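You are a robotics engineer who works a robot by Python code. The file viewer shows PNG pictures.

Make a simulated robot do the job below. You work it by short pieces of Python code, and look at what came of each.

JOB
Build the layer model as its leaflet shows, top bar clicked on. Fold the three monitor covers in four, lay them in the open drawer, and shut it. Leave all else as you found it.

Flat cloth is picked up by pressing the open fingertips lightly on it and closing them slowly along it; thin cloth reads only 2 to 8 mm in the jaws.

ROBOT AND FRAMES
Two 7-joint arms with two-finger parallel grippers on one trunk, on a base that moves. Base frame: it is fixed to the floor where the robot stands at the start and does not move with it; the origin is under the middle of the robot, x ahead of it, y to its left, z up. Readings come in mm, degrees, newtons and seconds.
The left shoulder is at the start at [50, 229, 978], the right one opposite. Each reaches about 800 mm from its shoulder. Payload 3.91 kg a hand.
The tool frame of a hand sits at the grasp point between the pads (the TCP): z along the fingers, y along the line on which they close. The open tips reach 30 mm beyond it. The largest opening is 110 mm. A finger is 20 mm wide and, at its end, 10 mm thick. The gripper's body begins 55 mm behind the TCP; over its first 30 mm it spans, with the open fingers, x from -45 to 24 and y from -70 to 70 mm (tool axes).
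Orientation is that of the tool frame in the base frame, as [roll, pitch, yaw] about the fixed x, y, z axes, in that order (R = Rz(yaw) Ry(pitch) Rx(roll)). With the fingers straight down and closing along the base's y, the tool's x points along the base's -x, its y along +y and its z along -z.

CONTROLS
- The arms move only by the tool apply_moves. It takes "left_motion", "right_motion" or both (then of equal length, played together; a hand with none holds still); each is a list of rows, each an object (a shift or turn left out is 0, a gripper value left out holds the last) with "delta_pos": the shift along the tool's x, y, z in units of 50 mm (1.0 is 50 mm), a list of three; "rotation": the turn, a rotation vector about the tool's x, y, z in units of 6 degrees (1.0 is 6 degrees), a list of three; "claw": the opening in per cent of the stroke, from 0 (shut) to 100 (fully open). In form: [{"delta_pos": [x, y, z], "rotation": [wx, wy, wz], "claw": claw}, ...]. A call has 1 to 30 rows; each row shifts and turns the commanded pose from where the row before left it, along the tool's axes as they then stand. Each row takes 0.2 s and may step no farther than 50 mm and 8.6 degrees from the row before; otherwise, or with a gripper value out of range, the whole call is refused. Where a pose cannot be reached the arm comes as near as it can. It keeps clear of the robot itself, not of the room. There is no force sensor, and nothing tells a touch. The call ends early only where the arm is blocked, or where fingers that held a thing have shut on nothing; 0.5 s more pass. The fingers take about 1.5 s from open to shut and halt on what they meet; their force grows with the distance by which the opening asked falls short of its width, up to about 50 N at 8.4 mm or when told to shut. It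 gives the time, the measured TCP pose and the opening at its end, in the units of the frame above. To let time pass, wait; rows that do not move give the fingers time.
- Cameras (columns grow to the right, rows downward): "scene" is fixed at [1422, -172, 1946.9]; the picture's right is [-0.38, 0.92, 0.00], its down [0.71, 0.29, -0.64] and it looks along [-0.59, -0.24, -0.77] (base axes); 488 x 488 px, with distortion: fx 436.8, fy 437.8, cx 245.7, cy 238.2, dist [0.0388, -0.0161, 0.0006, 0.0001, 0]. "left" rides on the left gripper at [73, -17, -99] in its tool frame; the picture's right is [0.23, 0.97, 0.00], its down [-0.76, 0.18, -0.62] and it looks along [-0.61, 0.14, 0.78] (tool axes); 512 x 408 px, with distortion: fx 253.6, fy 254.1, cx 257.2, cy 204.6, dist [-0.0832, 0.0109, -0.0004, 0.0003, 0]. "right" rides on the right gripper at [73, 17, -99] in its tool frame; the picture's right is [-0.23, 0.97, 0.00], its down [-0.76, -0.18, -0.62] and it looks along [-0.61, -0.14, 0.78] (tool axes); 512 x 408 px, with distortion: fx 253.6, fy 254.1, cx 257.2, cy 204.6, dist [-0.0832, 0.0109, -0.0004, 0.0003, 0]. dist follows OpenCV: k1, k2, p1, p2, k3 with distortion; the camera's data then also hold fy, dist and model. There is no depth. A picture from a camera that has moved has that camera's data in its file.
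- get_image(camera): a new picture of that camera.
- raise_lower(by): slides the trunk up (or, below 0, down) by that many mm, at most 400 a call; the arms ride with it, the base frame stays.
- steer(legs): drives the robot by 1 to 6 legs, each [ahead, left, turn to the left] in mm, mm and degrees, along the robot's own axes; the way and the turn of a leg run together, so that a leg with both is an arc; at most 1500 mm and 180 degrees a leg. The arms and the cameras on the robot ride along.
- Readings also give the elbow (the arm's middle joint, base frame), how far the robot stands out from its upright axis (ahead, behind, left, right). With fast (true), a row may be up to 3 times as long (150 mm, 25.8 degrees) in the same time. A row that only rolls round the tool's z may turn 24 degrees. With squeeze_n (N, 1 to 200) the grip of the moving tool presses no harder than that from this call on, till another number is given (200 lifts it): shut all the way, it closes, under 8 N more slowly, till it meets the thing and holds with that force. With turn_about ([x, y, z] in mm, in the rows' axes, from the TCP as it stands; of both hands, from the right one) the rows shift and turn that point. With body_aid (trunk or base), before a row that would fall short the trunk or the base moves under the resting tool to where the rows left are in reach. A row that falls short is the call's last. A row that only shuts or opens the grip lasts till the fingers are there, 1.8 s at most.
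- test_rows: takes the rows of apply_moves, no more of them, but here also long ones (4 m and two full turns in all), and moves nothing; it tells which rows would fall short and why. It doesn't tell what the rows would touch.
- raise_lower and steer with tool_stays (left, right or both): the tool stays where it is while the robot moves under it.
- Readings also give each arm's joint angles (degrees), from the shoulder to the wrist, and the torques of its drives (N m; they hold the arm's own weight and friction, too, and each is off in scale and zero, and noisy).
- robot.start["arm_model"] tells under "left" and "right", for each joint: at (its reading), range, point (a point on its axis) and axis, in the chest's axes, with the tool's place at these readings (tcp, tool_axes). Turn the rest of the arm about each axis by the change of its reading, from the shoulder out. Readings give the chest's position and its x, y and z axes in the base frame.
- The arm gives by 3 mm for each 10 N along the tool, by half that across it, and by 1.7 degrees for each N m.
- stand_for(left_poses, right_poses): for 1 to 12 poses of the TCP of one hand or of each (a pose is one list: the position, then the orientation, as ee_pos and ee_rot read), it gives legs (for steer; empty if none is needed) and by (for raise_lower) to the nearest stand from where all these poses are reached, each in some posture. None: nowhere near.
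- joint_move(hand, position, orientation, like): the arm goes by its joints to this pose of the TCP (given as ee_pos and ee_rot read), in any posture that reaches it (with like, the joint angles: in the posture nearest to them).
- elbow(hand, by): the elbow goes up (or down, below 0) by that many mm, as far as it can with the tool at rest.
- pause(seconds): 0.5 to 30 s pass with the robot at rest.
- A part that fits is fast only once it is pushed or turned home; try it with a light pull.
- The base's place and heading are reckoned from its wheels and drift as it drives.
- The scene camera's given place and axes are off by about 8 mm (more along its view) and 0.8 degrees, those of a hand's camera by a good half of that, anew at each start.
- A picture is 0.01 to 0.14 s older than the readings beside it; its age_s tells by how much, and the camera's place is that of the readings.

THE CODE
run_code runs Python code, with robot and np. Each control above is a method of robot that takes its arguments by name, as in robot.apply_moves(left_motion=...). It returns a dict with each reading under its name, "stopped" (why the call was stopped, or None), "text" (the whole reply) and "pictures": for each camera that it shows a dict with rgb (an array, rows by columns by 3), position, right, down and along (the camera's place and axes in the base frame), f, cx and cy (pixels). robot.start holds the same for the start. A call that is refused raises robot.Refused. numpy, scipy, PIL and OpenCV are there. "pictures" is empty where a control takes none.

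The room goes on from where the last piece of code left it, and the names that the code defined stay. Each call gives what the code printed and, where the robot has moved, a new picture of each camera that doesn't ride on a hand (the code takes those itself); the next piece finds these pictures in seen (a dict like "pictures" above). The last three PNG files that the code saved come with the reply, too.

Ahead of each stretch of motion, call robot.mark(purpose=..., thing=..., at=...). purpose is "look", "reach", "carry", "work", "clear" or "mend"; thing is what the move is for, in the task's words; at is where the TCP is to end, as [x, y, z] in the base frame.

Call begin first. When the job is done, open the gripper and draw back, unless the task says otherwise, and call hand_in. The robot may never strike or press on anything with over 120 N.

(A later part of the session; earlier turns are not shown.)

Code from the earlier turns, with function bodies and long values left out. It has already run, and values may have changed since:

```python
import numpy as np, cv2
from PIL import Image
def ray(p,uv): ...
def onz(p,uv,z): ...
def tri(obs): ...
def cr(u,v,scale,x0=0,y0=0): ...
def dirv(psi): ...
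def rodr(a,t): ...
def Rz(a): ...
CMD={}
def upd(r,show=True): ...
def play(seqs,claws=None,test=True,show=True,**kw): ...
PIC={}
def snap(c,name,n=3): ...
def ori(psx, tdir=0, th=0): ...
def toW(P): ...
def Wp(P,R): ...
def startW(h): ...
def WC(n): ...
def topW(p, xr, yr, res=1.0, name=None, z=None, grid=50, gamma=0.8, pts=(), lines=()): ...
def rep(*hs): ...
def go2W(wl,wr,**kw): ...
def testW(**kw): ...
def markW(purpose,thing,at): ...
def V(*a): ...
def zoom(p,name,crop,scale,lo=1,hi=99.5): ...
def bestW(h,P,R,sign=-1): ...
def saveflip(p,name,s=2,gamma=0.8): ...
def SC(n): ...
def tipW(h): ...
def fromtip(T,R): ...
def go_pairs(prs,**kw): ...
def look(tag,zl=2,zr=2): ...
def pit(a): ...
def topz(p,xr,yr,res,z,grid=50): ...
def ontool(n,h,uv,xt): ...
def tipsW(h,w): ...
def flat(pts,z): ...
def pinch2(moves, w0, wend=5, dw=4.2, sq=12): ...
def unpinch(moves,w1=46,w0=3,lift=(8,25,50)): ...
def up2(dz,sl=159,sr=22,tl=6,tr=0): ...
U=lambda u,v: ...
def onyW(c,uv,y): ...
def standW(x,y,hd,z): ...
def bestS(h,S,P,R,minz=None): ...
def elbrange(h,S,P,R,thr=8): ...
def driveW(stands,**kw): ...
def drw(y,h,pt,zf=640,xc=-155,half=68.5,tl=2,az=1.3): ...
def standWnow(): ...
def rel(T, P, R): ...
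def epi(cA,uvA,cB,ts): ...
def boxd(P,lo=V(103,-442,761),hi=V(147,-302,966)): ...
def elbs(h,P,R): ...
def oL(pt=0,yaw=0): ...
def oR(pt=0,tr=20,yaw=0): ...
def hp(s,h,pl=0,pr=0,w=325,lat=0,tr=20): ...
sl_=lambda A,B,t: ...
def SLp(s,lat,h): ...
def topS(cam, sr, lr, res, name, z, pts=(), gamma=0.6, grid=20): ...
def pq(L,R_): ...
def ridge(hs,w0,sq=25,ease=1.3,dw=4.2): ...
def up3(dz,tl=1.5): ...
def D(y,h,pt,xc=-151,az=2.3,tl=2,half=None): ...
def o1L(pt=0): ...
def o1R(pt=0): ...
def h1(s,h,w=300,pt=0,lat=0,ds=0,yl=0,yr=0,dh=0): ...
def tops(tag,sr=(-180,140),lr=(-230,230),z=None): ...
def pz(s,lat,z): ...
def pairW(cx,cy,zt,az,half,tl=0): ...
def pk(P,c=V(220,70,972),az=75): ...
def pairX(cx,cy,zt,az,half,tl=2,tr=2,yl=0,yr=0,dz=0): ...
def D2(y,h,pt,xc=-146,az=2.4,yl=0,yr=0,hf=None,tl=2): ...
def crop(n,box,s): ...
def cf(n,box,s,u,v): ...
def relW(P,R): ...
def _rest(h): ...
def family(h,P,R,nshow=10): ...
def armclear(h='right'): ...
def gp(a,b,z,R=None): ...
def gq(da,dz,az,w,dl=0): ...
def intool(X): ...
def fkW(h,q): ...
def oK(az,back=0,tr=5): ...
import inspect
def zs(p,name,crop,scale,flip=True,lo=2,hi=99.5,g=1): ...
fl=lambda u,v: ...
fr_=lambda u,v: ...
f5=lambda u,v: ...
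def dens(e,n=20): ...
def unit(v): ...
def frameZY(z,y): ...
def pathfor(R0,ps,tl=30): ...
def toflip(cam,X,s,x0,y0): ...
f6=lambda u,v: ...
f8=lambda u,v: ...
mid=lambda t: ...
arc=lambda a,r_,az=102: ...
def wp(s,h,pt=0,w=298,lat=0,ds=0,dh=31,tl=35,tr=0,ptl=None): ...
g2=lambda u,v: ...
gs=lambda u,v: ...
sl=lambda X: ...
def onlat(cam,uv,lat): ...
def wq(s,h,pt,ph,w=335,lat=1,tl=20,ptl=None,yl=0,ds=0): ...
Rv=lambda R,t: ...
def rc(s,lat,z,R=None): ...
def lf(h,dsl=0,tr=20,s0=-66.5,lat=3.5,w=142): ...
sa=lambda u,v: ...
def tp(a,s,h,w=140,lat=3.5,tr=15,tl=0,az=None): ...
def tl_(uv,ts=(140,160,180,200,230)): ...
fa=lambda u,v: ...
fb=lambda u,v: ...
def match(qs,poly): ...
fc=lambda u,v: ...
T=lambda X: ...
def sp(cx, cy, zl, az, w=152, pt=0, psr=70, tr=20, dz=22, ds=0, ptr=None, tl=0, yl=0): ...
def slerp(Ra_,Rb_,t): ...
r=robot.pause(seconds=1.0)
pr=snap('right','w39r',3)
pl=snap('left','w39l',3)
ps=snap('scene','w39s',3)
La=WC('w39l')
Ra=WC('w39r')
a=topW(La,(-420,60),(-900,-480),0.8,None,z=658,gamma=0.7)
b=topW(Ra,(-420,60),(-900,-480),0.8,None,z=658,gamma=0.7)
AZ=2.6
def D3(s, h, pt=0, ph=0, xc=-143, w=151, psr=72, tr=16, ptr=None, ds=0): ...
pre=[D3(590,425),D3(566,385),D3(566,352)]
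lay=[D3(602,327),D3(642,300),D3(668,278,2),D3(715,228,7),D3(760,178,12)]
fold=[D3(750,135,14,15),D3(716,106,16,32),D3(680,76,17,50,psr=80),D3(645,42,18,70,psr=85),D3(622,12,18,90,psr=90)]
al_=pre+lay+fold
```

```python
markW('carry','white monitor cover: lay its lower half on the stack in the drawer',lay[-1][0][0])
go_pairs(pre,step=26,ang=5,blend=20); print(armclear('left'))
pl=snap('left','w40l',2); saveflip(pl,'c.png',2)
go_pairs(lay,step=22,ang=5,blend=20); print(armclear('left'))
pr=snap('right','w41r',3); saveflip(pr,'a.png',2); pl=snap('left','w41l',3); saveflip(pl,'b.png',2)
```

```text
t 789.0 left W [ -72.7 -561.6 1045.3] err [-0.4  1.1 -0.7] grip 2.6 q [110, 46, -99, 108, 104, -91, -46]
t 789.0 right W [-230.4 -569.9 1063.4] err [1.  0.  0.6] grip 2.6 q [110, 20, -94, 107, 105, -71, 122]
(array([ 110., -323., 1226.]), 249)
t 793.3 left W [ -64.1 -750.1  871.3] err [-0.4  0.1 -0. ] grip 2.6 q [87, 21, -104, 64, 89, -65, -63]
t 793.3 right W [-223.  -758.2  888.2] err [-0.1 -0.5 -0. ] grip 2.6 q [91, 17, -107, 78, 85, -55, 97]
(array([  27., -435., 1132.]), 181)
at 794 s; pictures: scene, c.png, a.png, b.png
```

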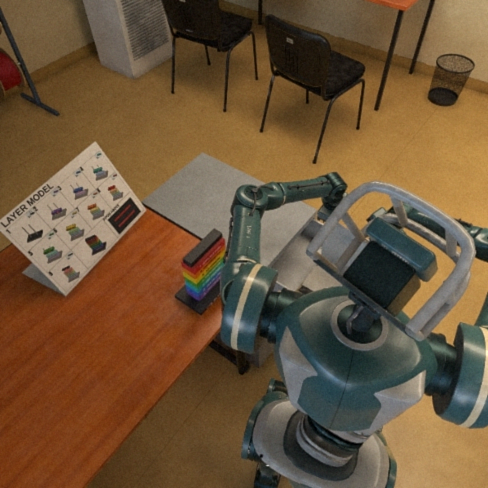

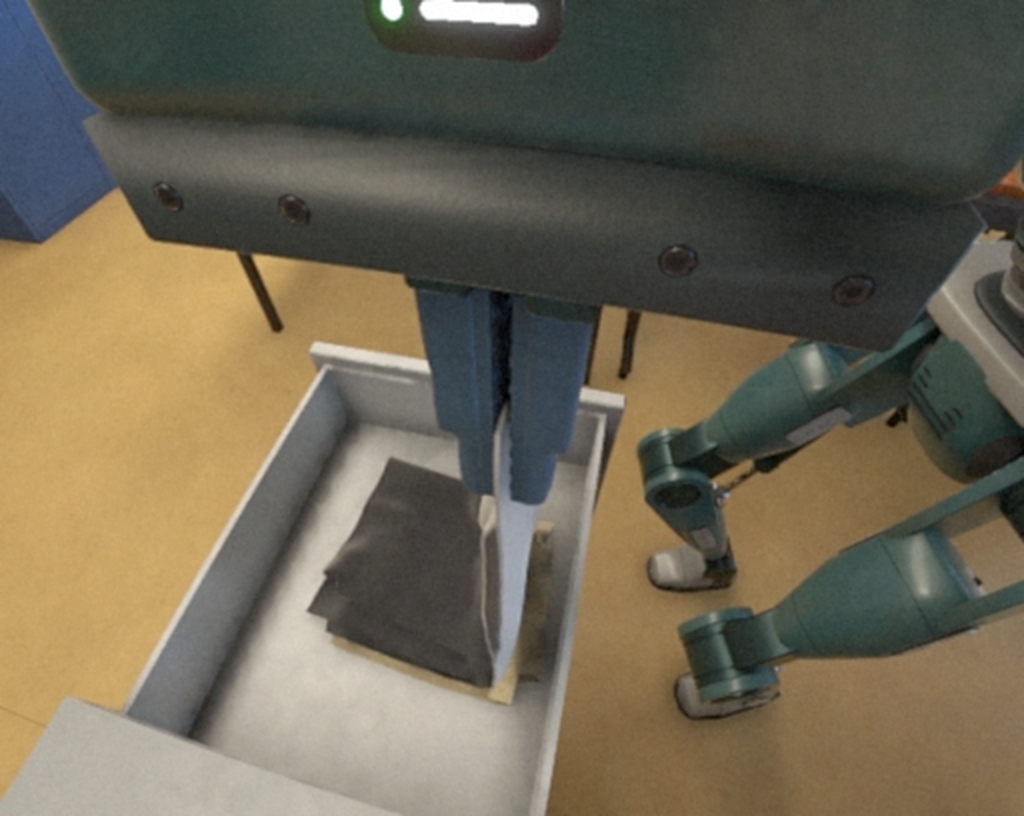

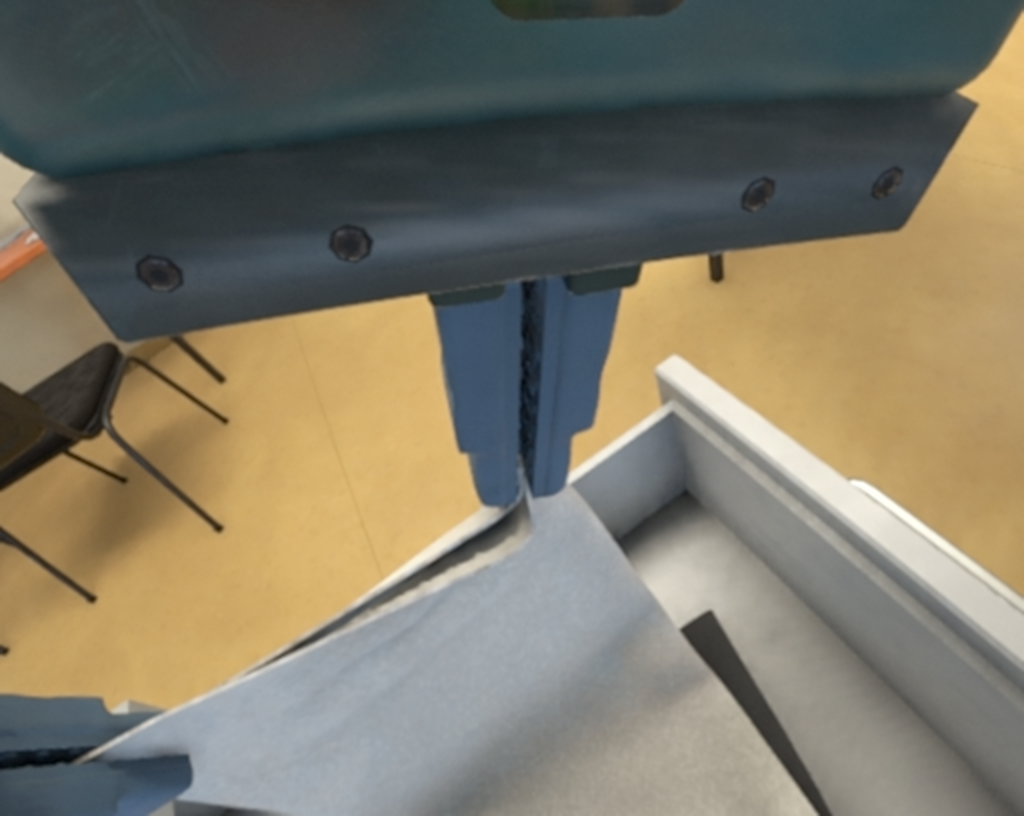

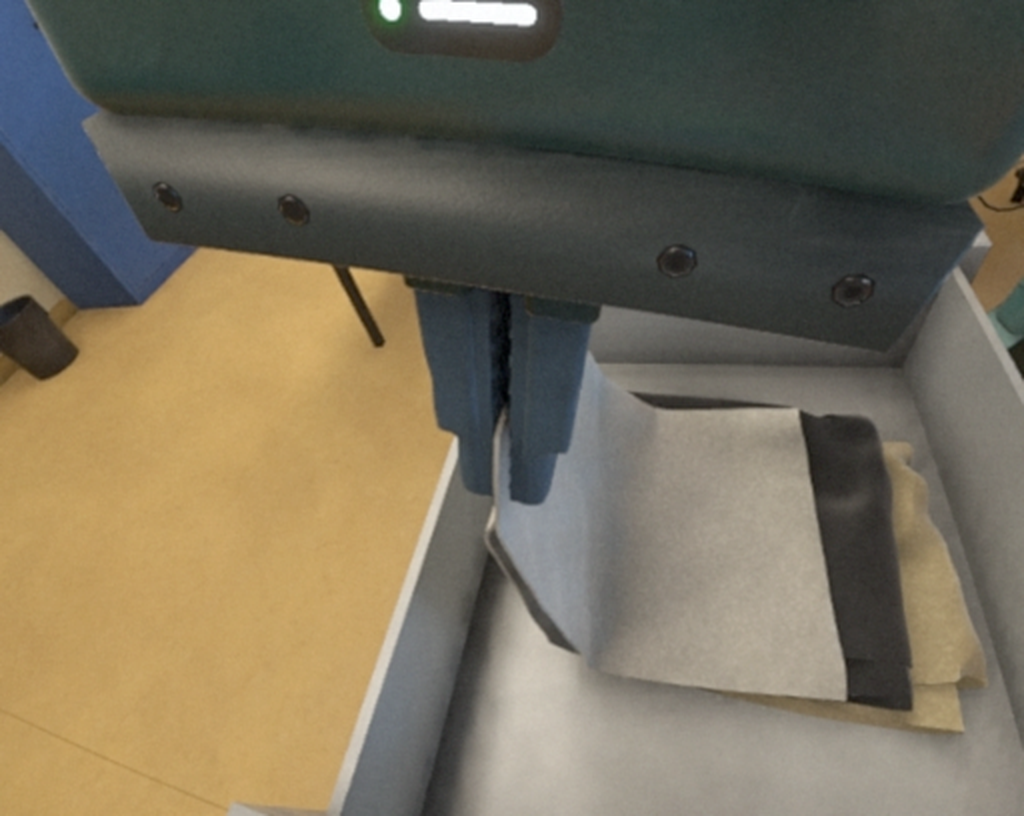

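```python
La=WC('w41l'); L0=WC('w40l'); Ra=WC('w41r')
pl=snap('left','w42l',6); zs(pl,'a.png',(230,180,500,380),3.8,hi=99.5,lo=1); zs(pl,'b.png',(380,300,470,375),10,hi=99.9,lo=1)
for nm,a,b in [('dark corner',(911,708),(492,686)),('beige corner',(963,731),(512,703))]:
    X,res=tri([(La,g2(*a)),(L0,g2(*b))]); print(nm,X.round(),res)
for z in (650,655,660): print(z,[onz(La,g2(*q),z).round() for q in [(799,409),(846,699),(700,689),(600,671),(655,408)]])
print(tipW('left').round(),tipW('right').round())
def onx(cam,uv,x):
    d=ray(cam,uv); o=np.array(cam['position']); return o+d*((x-o[0])/d[0])
X,res=tri([(Ra,g2(712,672)),(La,g2(655,408))]); print('bend at fold side',X.round(),res)
```

```text
dark corner [ -72. -575.  638.] [array([-0. , -0.1]), array([-0.,  0.])]
beige corner [ -63. -554.  643.] [array([-0.2, -0.6]), array([-0. ,  0.3])]
650 [array([-264., -623.,  650.]), array([ -68., -611.,  650.]), array([ -58., -685.,  650.]), array([ -57., -739.,  650.]), array([-254., -728.,  650.])]
655 [array([-260., -624.,  655.]), array([ -66., -613.,  655.]), array([ -57., -685.,  655.]), array([ -56., -739.,  655.]), array([-250., -727.,  655.])]
660 [array([-255., -626.,  660.]), array([ -65., -614.,  660.]), array([ -56., -685.,  660.]), array([ -54., -738.,  660.]), array([-246., -727.,  660.])]
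[ -63. -756.  842.] [-214. -763.  860.]
bend at fold side [-247. -729.  660.] [array([-0.7, -1.4]), array([1. , 0.3])]
at 794 s; pictures: a.png, b.png
```

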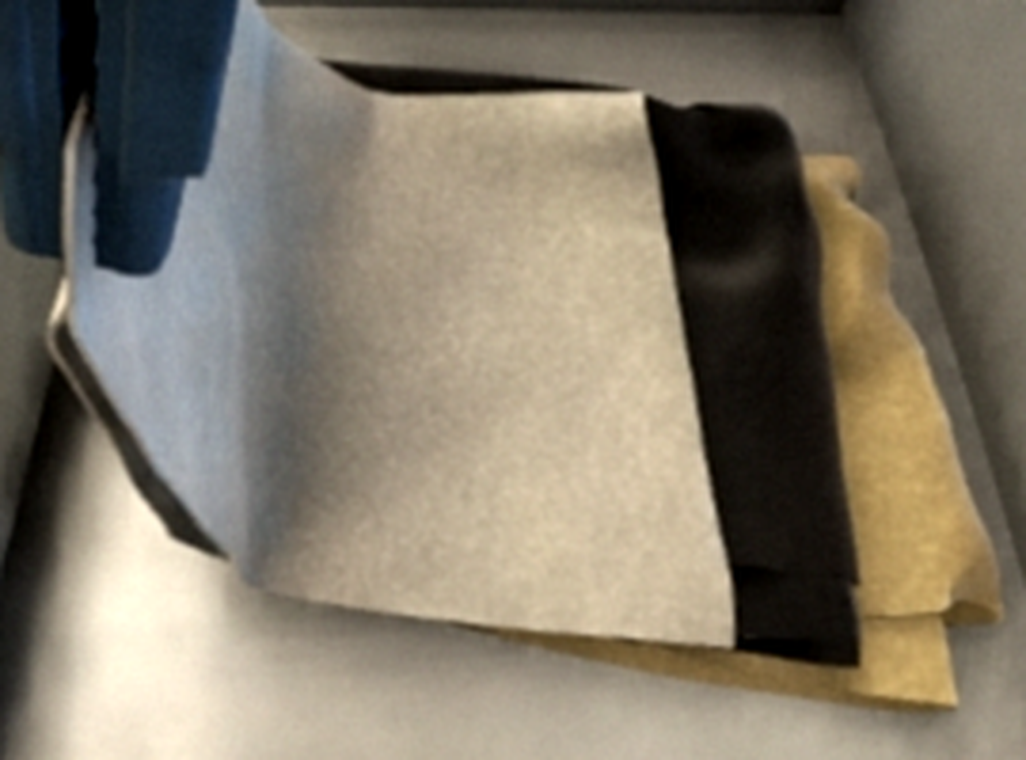

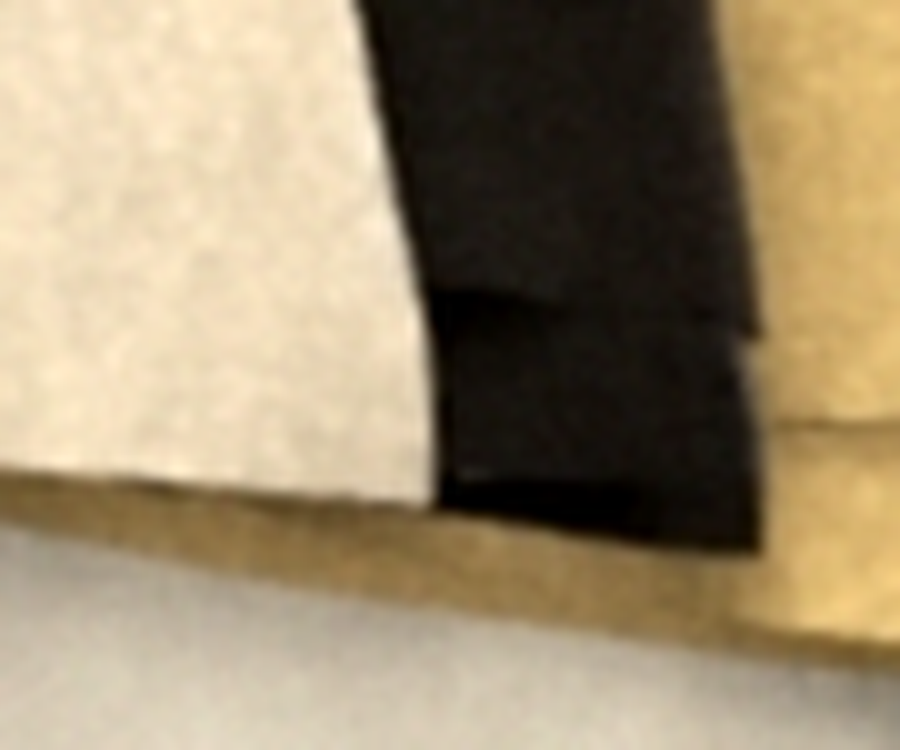

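```python
R8=WC('w38r'); L8=WC('w38l'); S8=SC('w38s'); s5=lambda u,v:np.array(cr(u,v,5,0,230))
def tipof(n): 
    p=PIC[n]; return toW(p['P']+30*p['R'][:,2])
print('tips',tipof('w38l').round(),tipof('w38r').round())
for nm,obs in [('fold-side bottom',[(R8,g2(620,580)),(S8,s5(563,510))]),('open bottom',[(L8,g2(502,690)),(S8,s5(288,688))]),('open bottom2',[(L8,g2(502,690)),(R8,g2(503,692))])]:
    X,res=tri(obs); print(nm,X.round(),res)
# fold edge now
fe_r=dens([(568,485),(600,520),(640,575),(680,630),(712,672),(760,740),(815,812)])
for q in [(590,355),(603,374),(620,390),(640,402),(660,408),(700,409),(740,409)]:
    c=[]
    for a in fe_r:
        Y,res=tri([(Ra,g2(*a)),(La,g2(*q))]); c.append((np.abs(np.array(res)).sum(),Y,a))
    c.sort(key=lambda z:z[0]); print(q,c[0][1].round(),round(c[0][0],1),c[0][2].round())
for x in (-48,-44): print(x,[onx(La,g2(*q),x).round().tolist() for q in [(499,420),(495,510),(490,535),(520,580),(550,620),(580,655)]])
zs(PIC['w39l'],'a.png',(225,235,285,360),8,hi=99.5); zs(PIC['w40l'],'b.png',(225,235,285,360),8,hi=99.5)
```

```text
tips [ 247.   90. 1116.] [ 210.  -54. 1137.]
fold-side bottom [221. -64. 805.] [array([ 1.1, -0.7]), array([ 0.7, -0.4])]
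open bottom [253. 102. 820.] [array([0.1, 0.9]), array([-0.3,  0.4])]
open bottom2 [256.  89. 735.] [array([1.6, 0.8]), array([-0.6, -1.6])]
(590, 355) [-241. -772.  718.] 0.3 [644. 580.]
(603, 374) [-243. -764.  698.] 0.5 [660. 602.]
(620, 390) [-244. -753.  679.] 0.5 [680. 630.]
(640, 402) [-246. -738.  665.] 0.1 [701. 657.]
(660, 408) [-247. -724.  659.] 0.8 [719. 682.]
(700, 409) [-246. -695.  663.] 1.0 [755. 733.]
(740, 409) [-246. -667.  666.] 0.4 [798. 790.]
-48 [[-48.0, -745.0, 887.0], [-48.0, -755.0, 848.0], [-48.0, -760.0, 831.0], [-48.0, -757.0, 798.0], [-48.0, -752.0, 759.0], [-48.0, -744.0, 713.0]]
-44 [[-44.0, -742.0, 893.0], [-44.0, -752.0, 855.0], [-44.0, -757.0, 840.0], [-44.0, -754.0, 809.0], [-44.0, -749.0, 773.0], [-44.0, -741.0, 730.0]]
at 794 s; pictures: a.png, b.png
```

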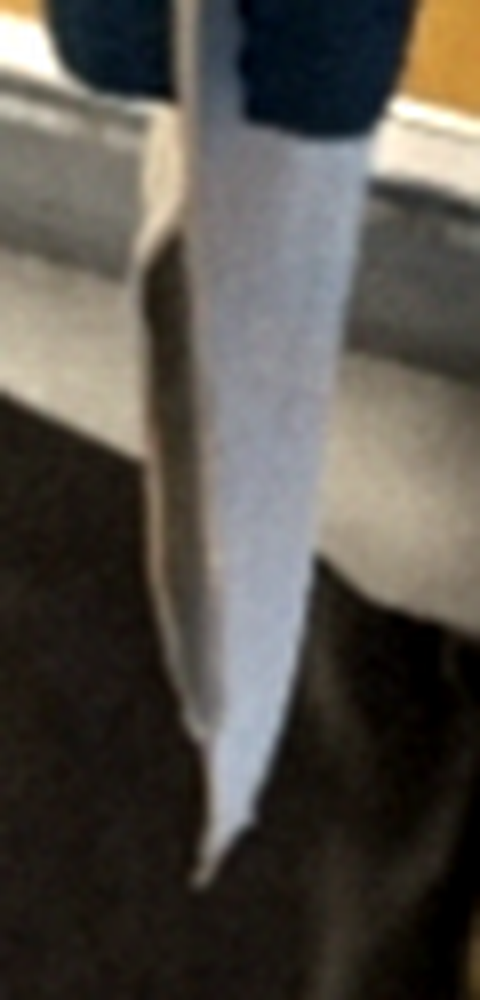

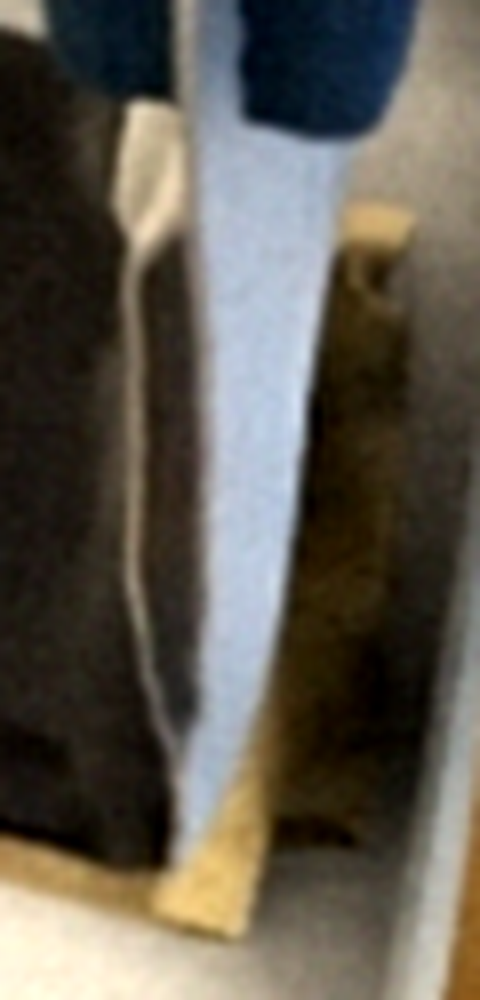

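```python
f1=[D3(780,158,14,8),D3(772,114,15,18),D3(746,92,16,32,psr=76),D3(703,64,16,52,psr=82)]
fut=[D3(673,36,17,72,psr=86),D3(654,12,17,90,psr=90)]
print(testW(left=[p[0] for p in f1+fut],right=[p[1] for p in f1+fut]))
family('left',*f1[-1][0],nshow=5); family('left',*fut[-1][0],nshow=6)
markW('work','white monitor cover: second fold, in the drawer',f1[-1][0][0])
go_pairs(f1,step=20,ang=5,blend=12); print(armclear('left'))
pr=snap('right','w43r',3); saveflip(pr,'a.png',2); pl=snap('left','w43l',3); saveflip(pl,'b.png',2)
```

```text
every row is in reach
[-128. -349.  887.] 208 [ 28.  -4.  -7.  76.   2. -88. -99.] 19
[ -67. -341.  897.] 170 [ 31.   8. -24.  76.  18. -86. -86.] 29
[   8. -348.  945.] 95 [ 43.  23. -51.  76.  39. -77. -69.] 38
[  50. -374. 1018.] 74 [ 61.  29. -84.  76.  58. -63. -56.] 52
[  49. -413. 1099.] 128 [  81.   26. -117.   76.   77.  -45.  -48.] 30
[   3. -452. 1164.] 188 [  96.   14. -146.   76.  100.  -27.  -47.] 1
[ -43. -287.  881.] 147 [ 23.  16. -31.  82.  22. -78. -80.] 37
[   5. -297.  911.] 98 [ 31.  25. -47.  82.  33. -72. -69.] 43
[  42. -316.  952.] 61 [ 42.  32. -66.  82.  42. -65. -59.] 50
[  63. -342.  999.] 52 [ 55.  34. -88.  82.  51. -56. -50.] 57
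[  67. -374. 1048.] 81 [  69.   33. -109.   82.   59.  -46.  -41.] 38
[  53. -407. 1093.] 110 [  81.   27. -129.   82.   66.  -36.  -32.] 18
[  23. -439. 1131.] 146 [  89.   18. -146.   82.   72.  -24.  -24.] 1
t 796.2 left W [ -67.2 -690.7  755.9] err [-0.7  0.6 -0.9] grip 2.6 q [78, 27, -113, 76, 73, -48, -48]
t 796.2 right W [-225.5 -682.2  765.9] err [ 0.8 -0.7  0.6] grip 2.6 q [82, 13, -119, 86, 60, -46, 114]
(array([  52., -407., 1087.]), 119)
at 796 s; pictures: scene, a.png, b.png
```

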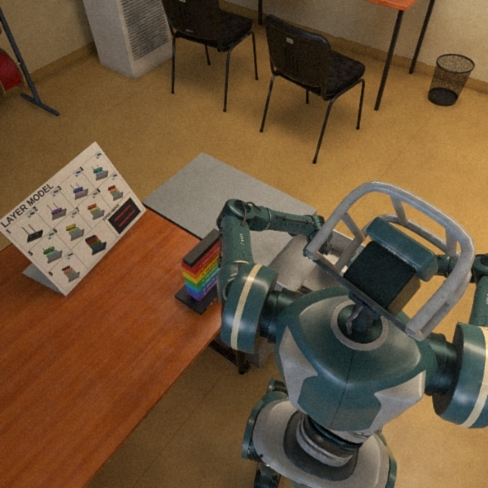

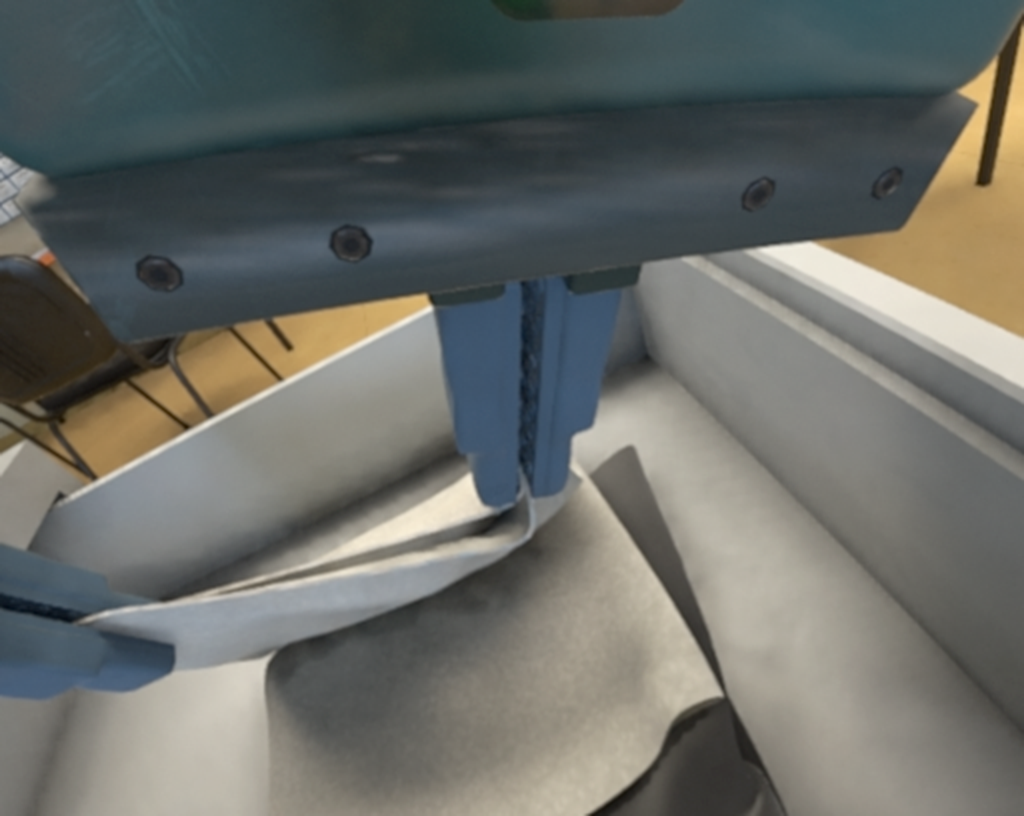

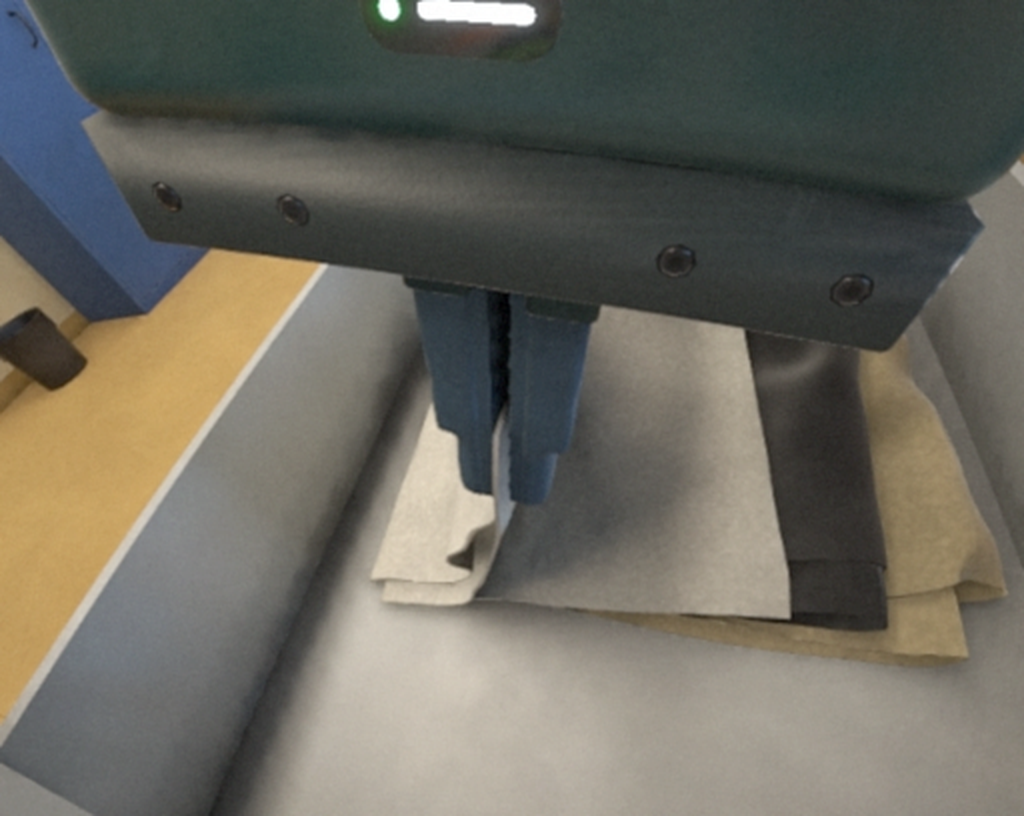

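```python
La=WC('w43l'); Ra=WC('w43r')
sd3=lambda X:np.array([670+(X-V(-143,-670,660))@dirv(AZ-90),(X-V(-143,-670,660))@dirv(AZ),X[2]-660]).round()
for z in (644,650): print(z,[sd3(onz(La,g2(*q),z)) for q in [(372,578),(384,600),(433,405),(790,618),(745,330)]])
for z in (655,665): print(z,[sd3(onz(Ra,g2(*q),z)) for q in [(723,697),(680,722),(595,812),(268,660),(270,812),(590,480)]])
X,res=tri([(La,g2(790,618)),(WC('w41l'),g2(846,699))]); print('hem corner',sd3(X),res)
print(sd3(tipW('left')),sd3(tipW('right')))
cmdL,cmdR=CMD['left'],CMD['right']
r=robot.elbow(hand='left',by=35); upd(r,False); CMD.clear(); print(r['stopped'],armclear('left'),r['left_joint angles'],sd3(tipW('left')),sd3(tipW('right')))
```

```text
644 [array([792.,  85., -16.]), array([782.,  94., -16.]), array([797., -22., -16.]), array([616.,  80., -16.]), array([624., -75., -16.])]
650 [array([788.,  87., -10.]), array([778.,  96., -10.]), array([793., -16., -10.]), array([617.,  82., -10.]), array([624., -69., -10.])]
655 [array([ 635., -102.,   -5.]), array([634., -86.,  -5.]), array([622., -50.,  -5.]), array([729.,  75.,  -5.]), array([663.,  69.,  -5.]), array([ 742., -101.,   -5.])]
665 [array([ 632., -101.,    5.]), array([631., -86.,   5.]), array([619., -52.,   5.]), array([721.,  67.,   5.]), array([658.,  61.,   5.]), array([ 734., -100.,    5.])]
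hem corner [616.  80. -11.] [array([-1.8,  2.4]), array([ 1.2, -1.6])]
[703.  76.  68.] [686. -76.  78.]
None (array([  40., -424., 1119.]), 145) [85.7, 23.4, -126.1, 75.9, 81.7, -39.8, -45.5] [703.  74.  67.] [686. -75.  78.]
at 797 s; pictures: scene
```

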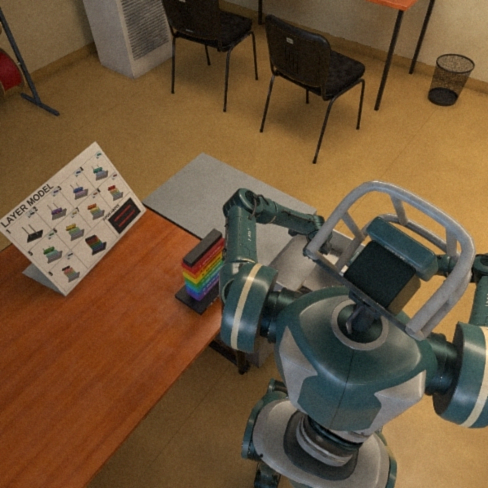

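```python
f2=[D3(676,34,17,62,xc=-146,psr=86,tr=13,ds=-2),D3(653,4,18,60,xc=-149,w=149,psr=90,tr=11,ds=-5)]
markW('work','white monitor cover: second fold, in the drawer',f2[-1][0][0])
go_pairs(f2,step=14,ang=5,blend=12); print(armclear('left'),sd3(tipW('left')),sd3(tipW('right')))
pr=snap('right','w44r',3); saveflip(pr,'a.png',2); pl=snap('left','w44l',3); saveflip(pl,'b.png',2)
```

```text
t 799.3 left W [ -76.4 -640.   696.2] err [-0.6  0.4 -0.3] grip 2.6 q [76, 28, -123, 82, 61, -38, -32]
t 799.3 right W [-230.6 -633.   702.6] err [ 0.4  0.5 -0.4] grip 2.6 q [75, 6, -124, 84, 49, -50, 119]
(array([  56., -398., 1073.]), 100) [653.  69.   8.] [639. -80.  15.]
at 799 s; pictures: scene, a.png, b.png
```

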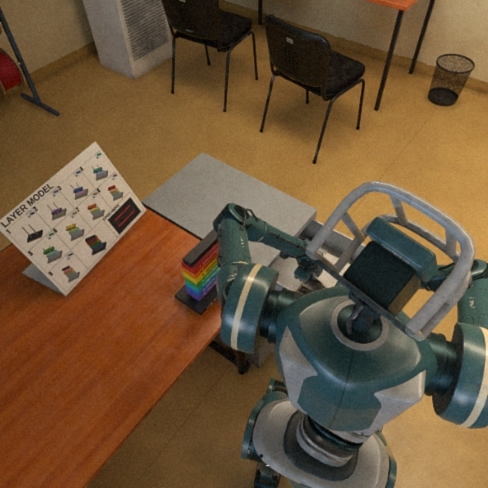

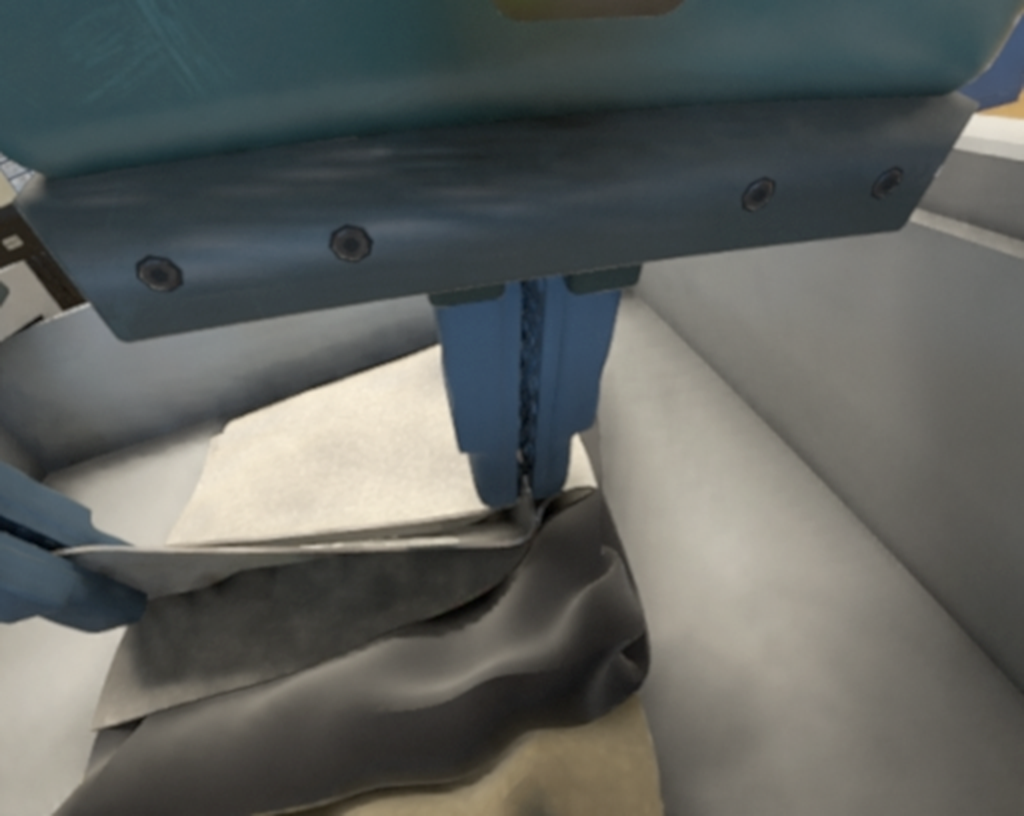

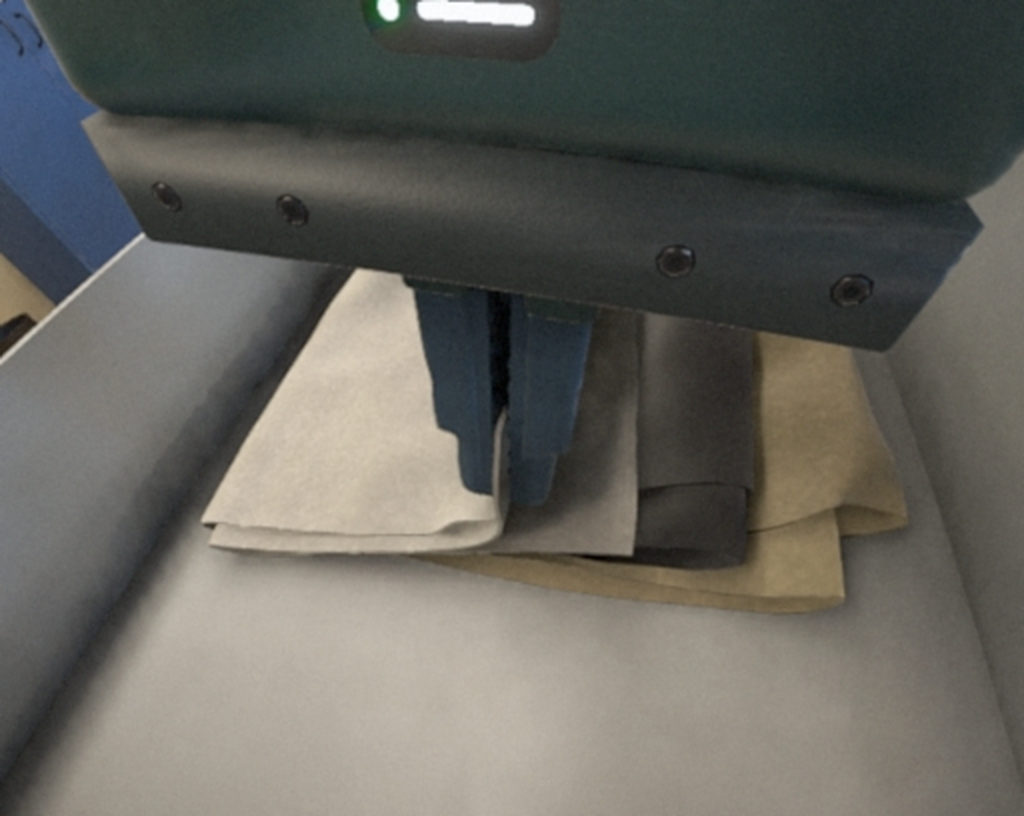

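```python
ee=dirv(AZ-90); PLs,RLs=startW('left'); PRs,RRs=startW('right'); U=V(0,0,1)
offL=[-ee*1,-ee*4+U*1,-ee*14+U*3,-ee*27+U*6,-ee*39+U*13,-ee*46+U*32,-ee*44+U*65,-ee*36+U*105,-ee*28+U*135]
offR=[U*0,-ee*1+U*1,-ee*3+U*3,-ee*7+U*7,-ee*12+U*16,-ee*16+U*36,-ee*18+U*68,-ee*16+U*105,-ee*12+U*135]
opL=[12,20,20,20,20,20,20,20,20]; opR=[12,20,22,22,22,22,22,22,22]
Rv=lambda R,t:rodr(dirv(AZ),np.radians(t))@R
print((Rv(RLs,10)[:,2]).round(2),RLs[:,2].round(2))
markW('clear','white monitor cover: let go in the drawer',PLs+offL[-1])
family('left',PLs+offL[4],Rv(RLs,4),nshow=6)
```

```text
[ 0.  -0.1 -1. ] [ 0.  -0.3 -0.9]
[ -22. -261.  883.] 130 [ 20.  22. -35.  91.  25. -82. -74.] 33
[  20. -273.  913.] 88 [ 28.  30. -49.  91.  34. -77. -65.] 38
[  53. -292.  951.] 51 [ 38.  36. -66.  91.  42. -70. -56.] 45
[  74. -317.  993.] 39 [ 51.  38. -84.  91.  49. -62. -47.] 53
[  82. -346. 1036.] 67 [  64.   38. -103.   91.   55.  -54.  -39.] 44
[  76. -377. 1079.] 94 [  76.   34. -121.   91.   60.  -44.  -32.] 26
[  57. -408. 1118.] 121 [  86.   27. -136.   91.   64.  -35.  -24.] 11
at 799 s; pictures: none, as the robot has not moved
```

```python
play({'left':[Wp(PLs+o,Rv(RLs,t)) for o,t in zip(offL,(0,0,0,0,0,2,5,8,10))],'right':[Wp(PRs+o,RRs) for o in offR]},{'left':opL,'right':opR},show=False); rep('left','right'); print(armclear('left'))
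pr=snap('right','w45r',4); saveflip(pr,'a.png',2); pl=snap('left','w45l',4); saveflip(pl,'b.png',2)
a=topW(WC('w45l'),(-300,0),(-840,-520),0.6,None,z=658,gamma=0.7); b=topW(WC('w45r'),(-300,0),(-840,-520),0.6,None,z=658,gamma=0.7)
Image.fromarray(np.hstack([a,b])).save('c.png')
```

```text
t 802.2 left W [ -75.6 -613.8  830.8] err [ 1.5 -1.4 -0.7] grip 19.6 q [94, 36, -120, 98, 83, -56, -42]
t 802.2 right W [-231.7 -621.4  837.4] err [-0.2  0.1 -0.6] grip 22.6 q [92, 11, -117, 103, 62, -61, 119]
(array([  86., -377., 1160.]), 161)
at 802 s; pictures: scene, a.png, b.png, c.png
```

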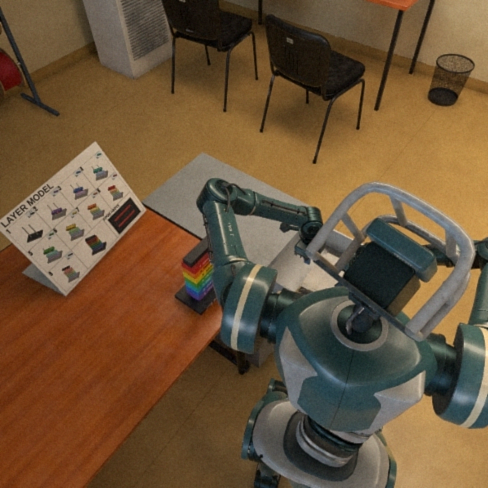

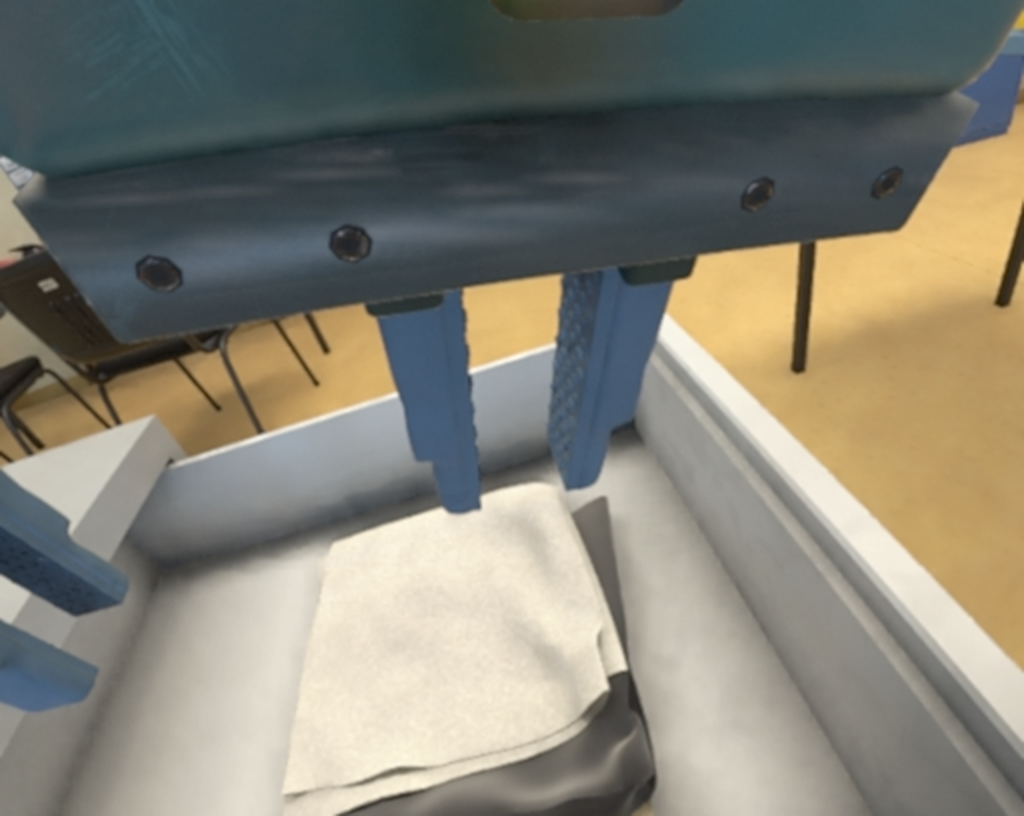

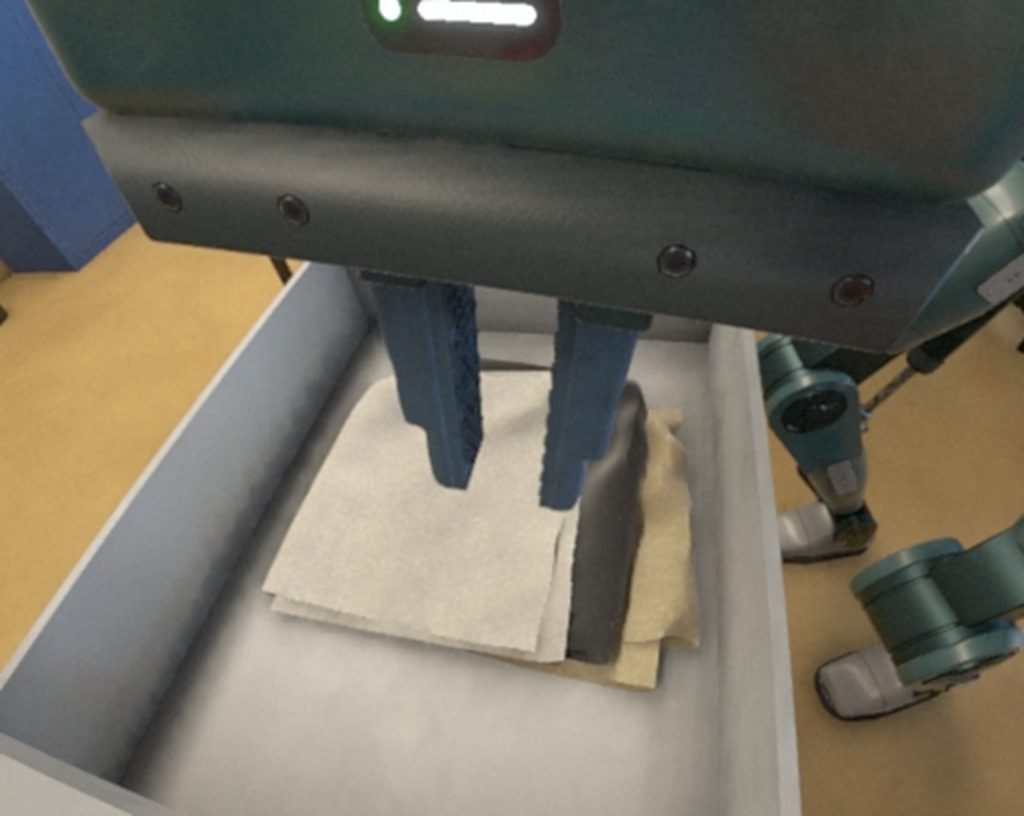

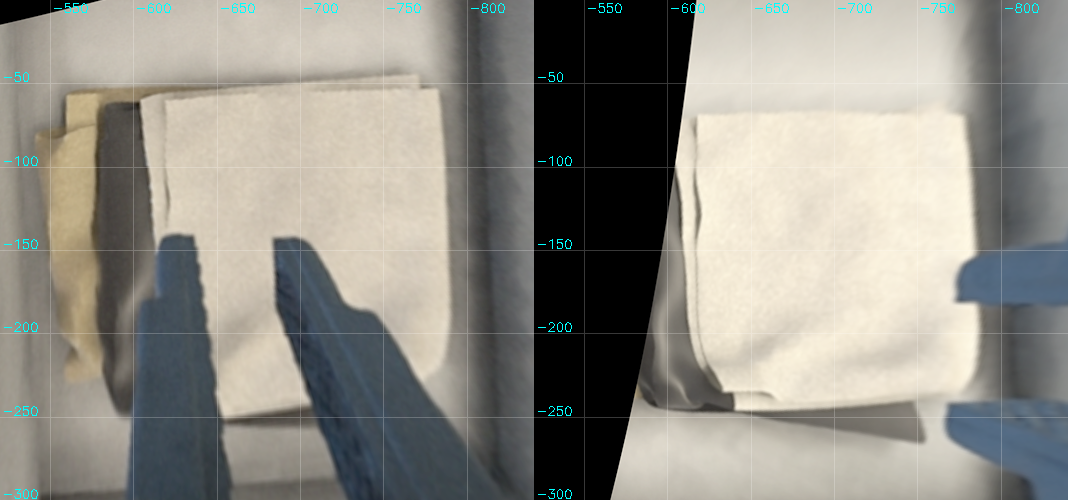

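```python
R5=WC('w45r'); R9=WC('w39r'); L0=WC('w40l'); L9=WC('w39l'); R1=WC('w41r'); L1=WC('w41l')
for nm,obs in [('cab top far corner',[(R5,g2(153,415)),(R9,g2(276,598)),(L0,g2(66,698)),(L1,g2(230,804))]),
               ('wall at cab face',[(R5,g2(171,462)),(R9,g2(301,618))]),
               ('panel far outer top',[(R1,g2(675,353)),(L0,g2(315,341)),(L9,g2(383,455))]),
               ('panel far inner top',[(R1,g2(657,368)),(L0,g2(310,353)),(L9,g2(377,465))]),
               ('panel near outer top',[(L0,g2(624,394)),(L9,g2(683,535)),(R9,g2(764,713))]),
               ('panel near inner top',[(L0,g2(622,407)),(L9,g2(681,549)),(R9,g2(750,724))])]:
    X,res=tri(obs); print(nm,X.round(),np.abs(res).max())
print([onz(L0,g2(*q),762).round() for q in [(66,698),(190,738),(385,810)]],[onz(R9,g2(*q),762).round() for q in [(276,598),(325,752),(342,812)]])
print([onz(R9,g2(*q),683).round() for q in [(635,495),(712,597)]])
zs(PIC['w45r'],'a.png',(0,190,130,340),6.5,hi=99.5)
```

```text
cab top far corner [  46. -855.  758.] 0.9
wall at cab face [  39. -831.  729.] 0.2
panel far outer top [-330. -855.  753.] 1.4
panel far inner top [-320. -860.  744.] 1.8
panel near outer top [-353. -515.  746.] 3.3
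panel near inner top [-338. -514.  743.] 3.0
[array([  46., -850.,  762.]), array([  37., -749.,  762.]), array([  33., -609.,  762.])] [array([  42., -854.,  762.]), array([  32., -678.,  762.]), array([  32., -623.,  762.])]
[array([-376., -759.,  683.]), array([-380., -624.,  683.])]
at 802 s; pictures: a.png
```

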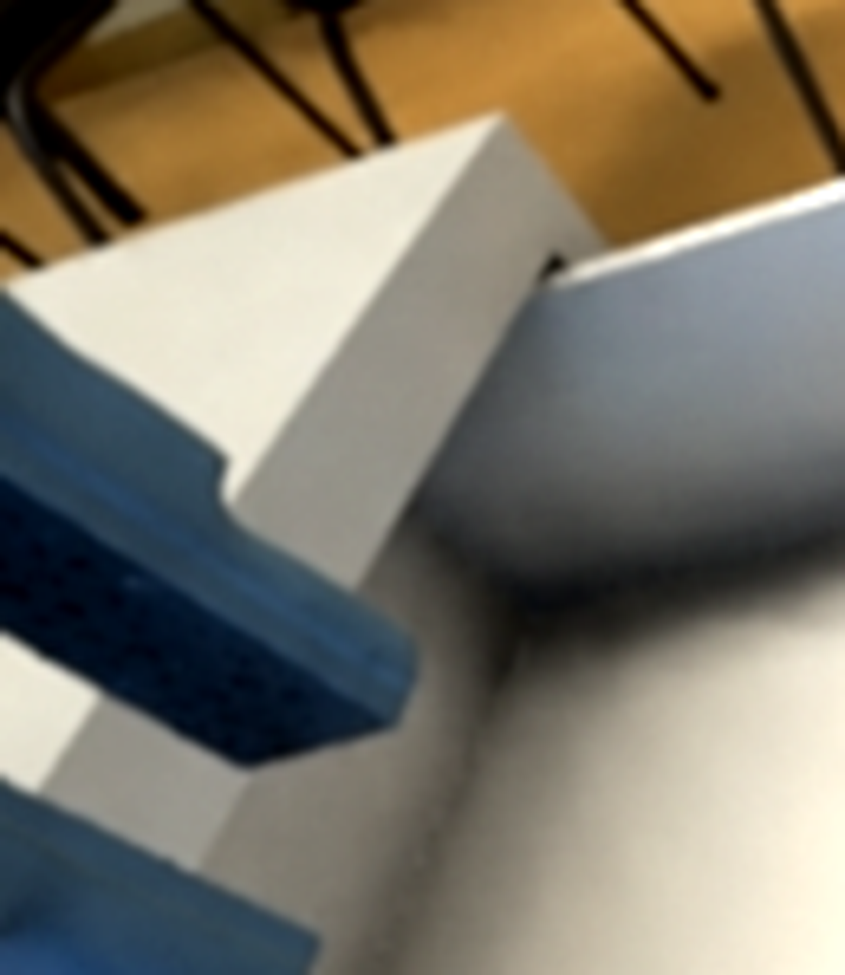

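```python
RP=ori(70,-20,52); pd=dirv(3.0); T0p=V(-354,-641,722)
pushp=lambda d,R=RP:fromtip(T0p+pd*d,R)
RRs=startW('right')[1]; PLs,RLs=startW('left')
wr=[fromtip(V(-320,-634,815),slerp(RRs,RP,0.45)),fromtip(V(-392,-642,775),slerp(RRs,RP,0.9)),pushp(-22)]
wl=[(V(-55,-605,1005),RLs)]
print(testW(left=wl*7,right=wr+[pushp(d) for d in (100,200,300,375)]))
print(bestW('right',*pushp(-22)),bestW('right',*pushp(370)))
markW('reach','drawer front',pushp(0)[0])
go2W(wl,wr,cl=40,cr_=0,step=36,ang=8,blend=40); print(armclear('left'))
pr=snap('right','w46r',3); saveflip(pr,'a.png',2); pl=snap('left','w46l',3); saveflip(pl,'b.png',2)
```

```text
every row is in reach
(34, [35, 59, -85, 110, 8, -15, 133]) (10, [50, -13, -89, 47, 22, -25, 130])
t 804.5 left W [ -53.8 -606.7 1005.3] err [ 1.2 -1.7  0.3] grip 39.6 q [112, 44, -111, 104, 99, -75, -50]
t 804.5 right W [-398.  -633.9  740.1] err [ 0.2  0.2 -0.4] grip 0.0 q [44, 58, -95, 110, -7, -14, 152]
(array([ 105., -330., 1234.]), 256)
at 804 s; pictures: scene, a.png, b.png
```

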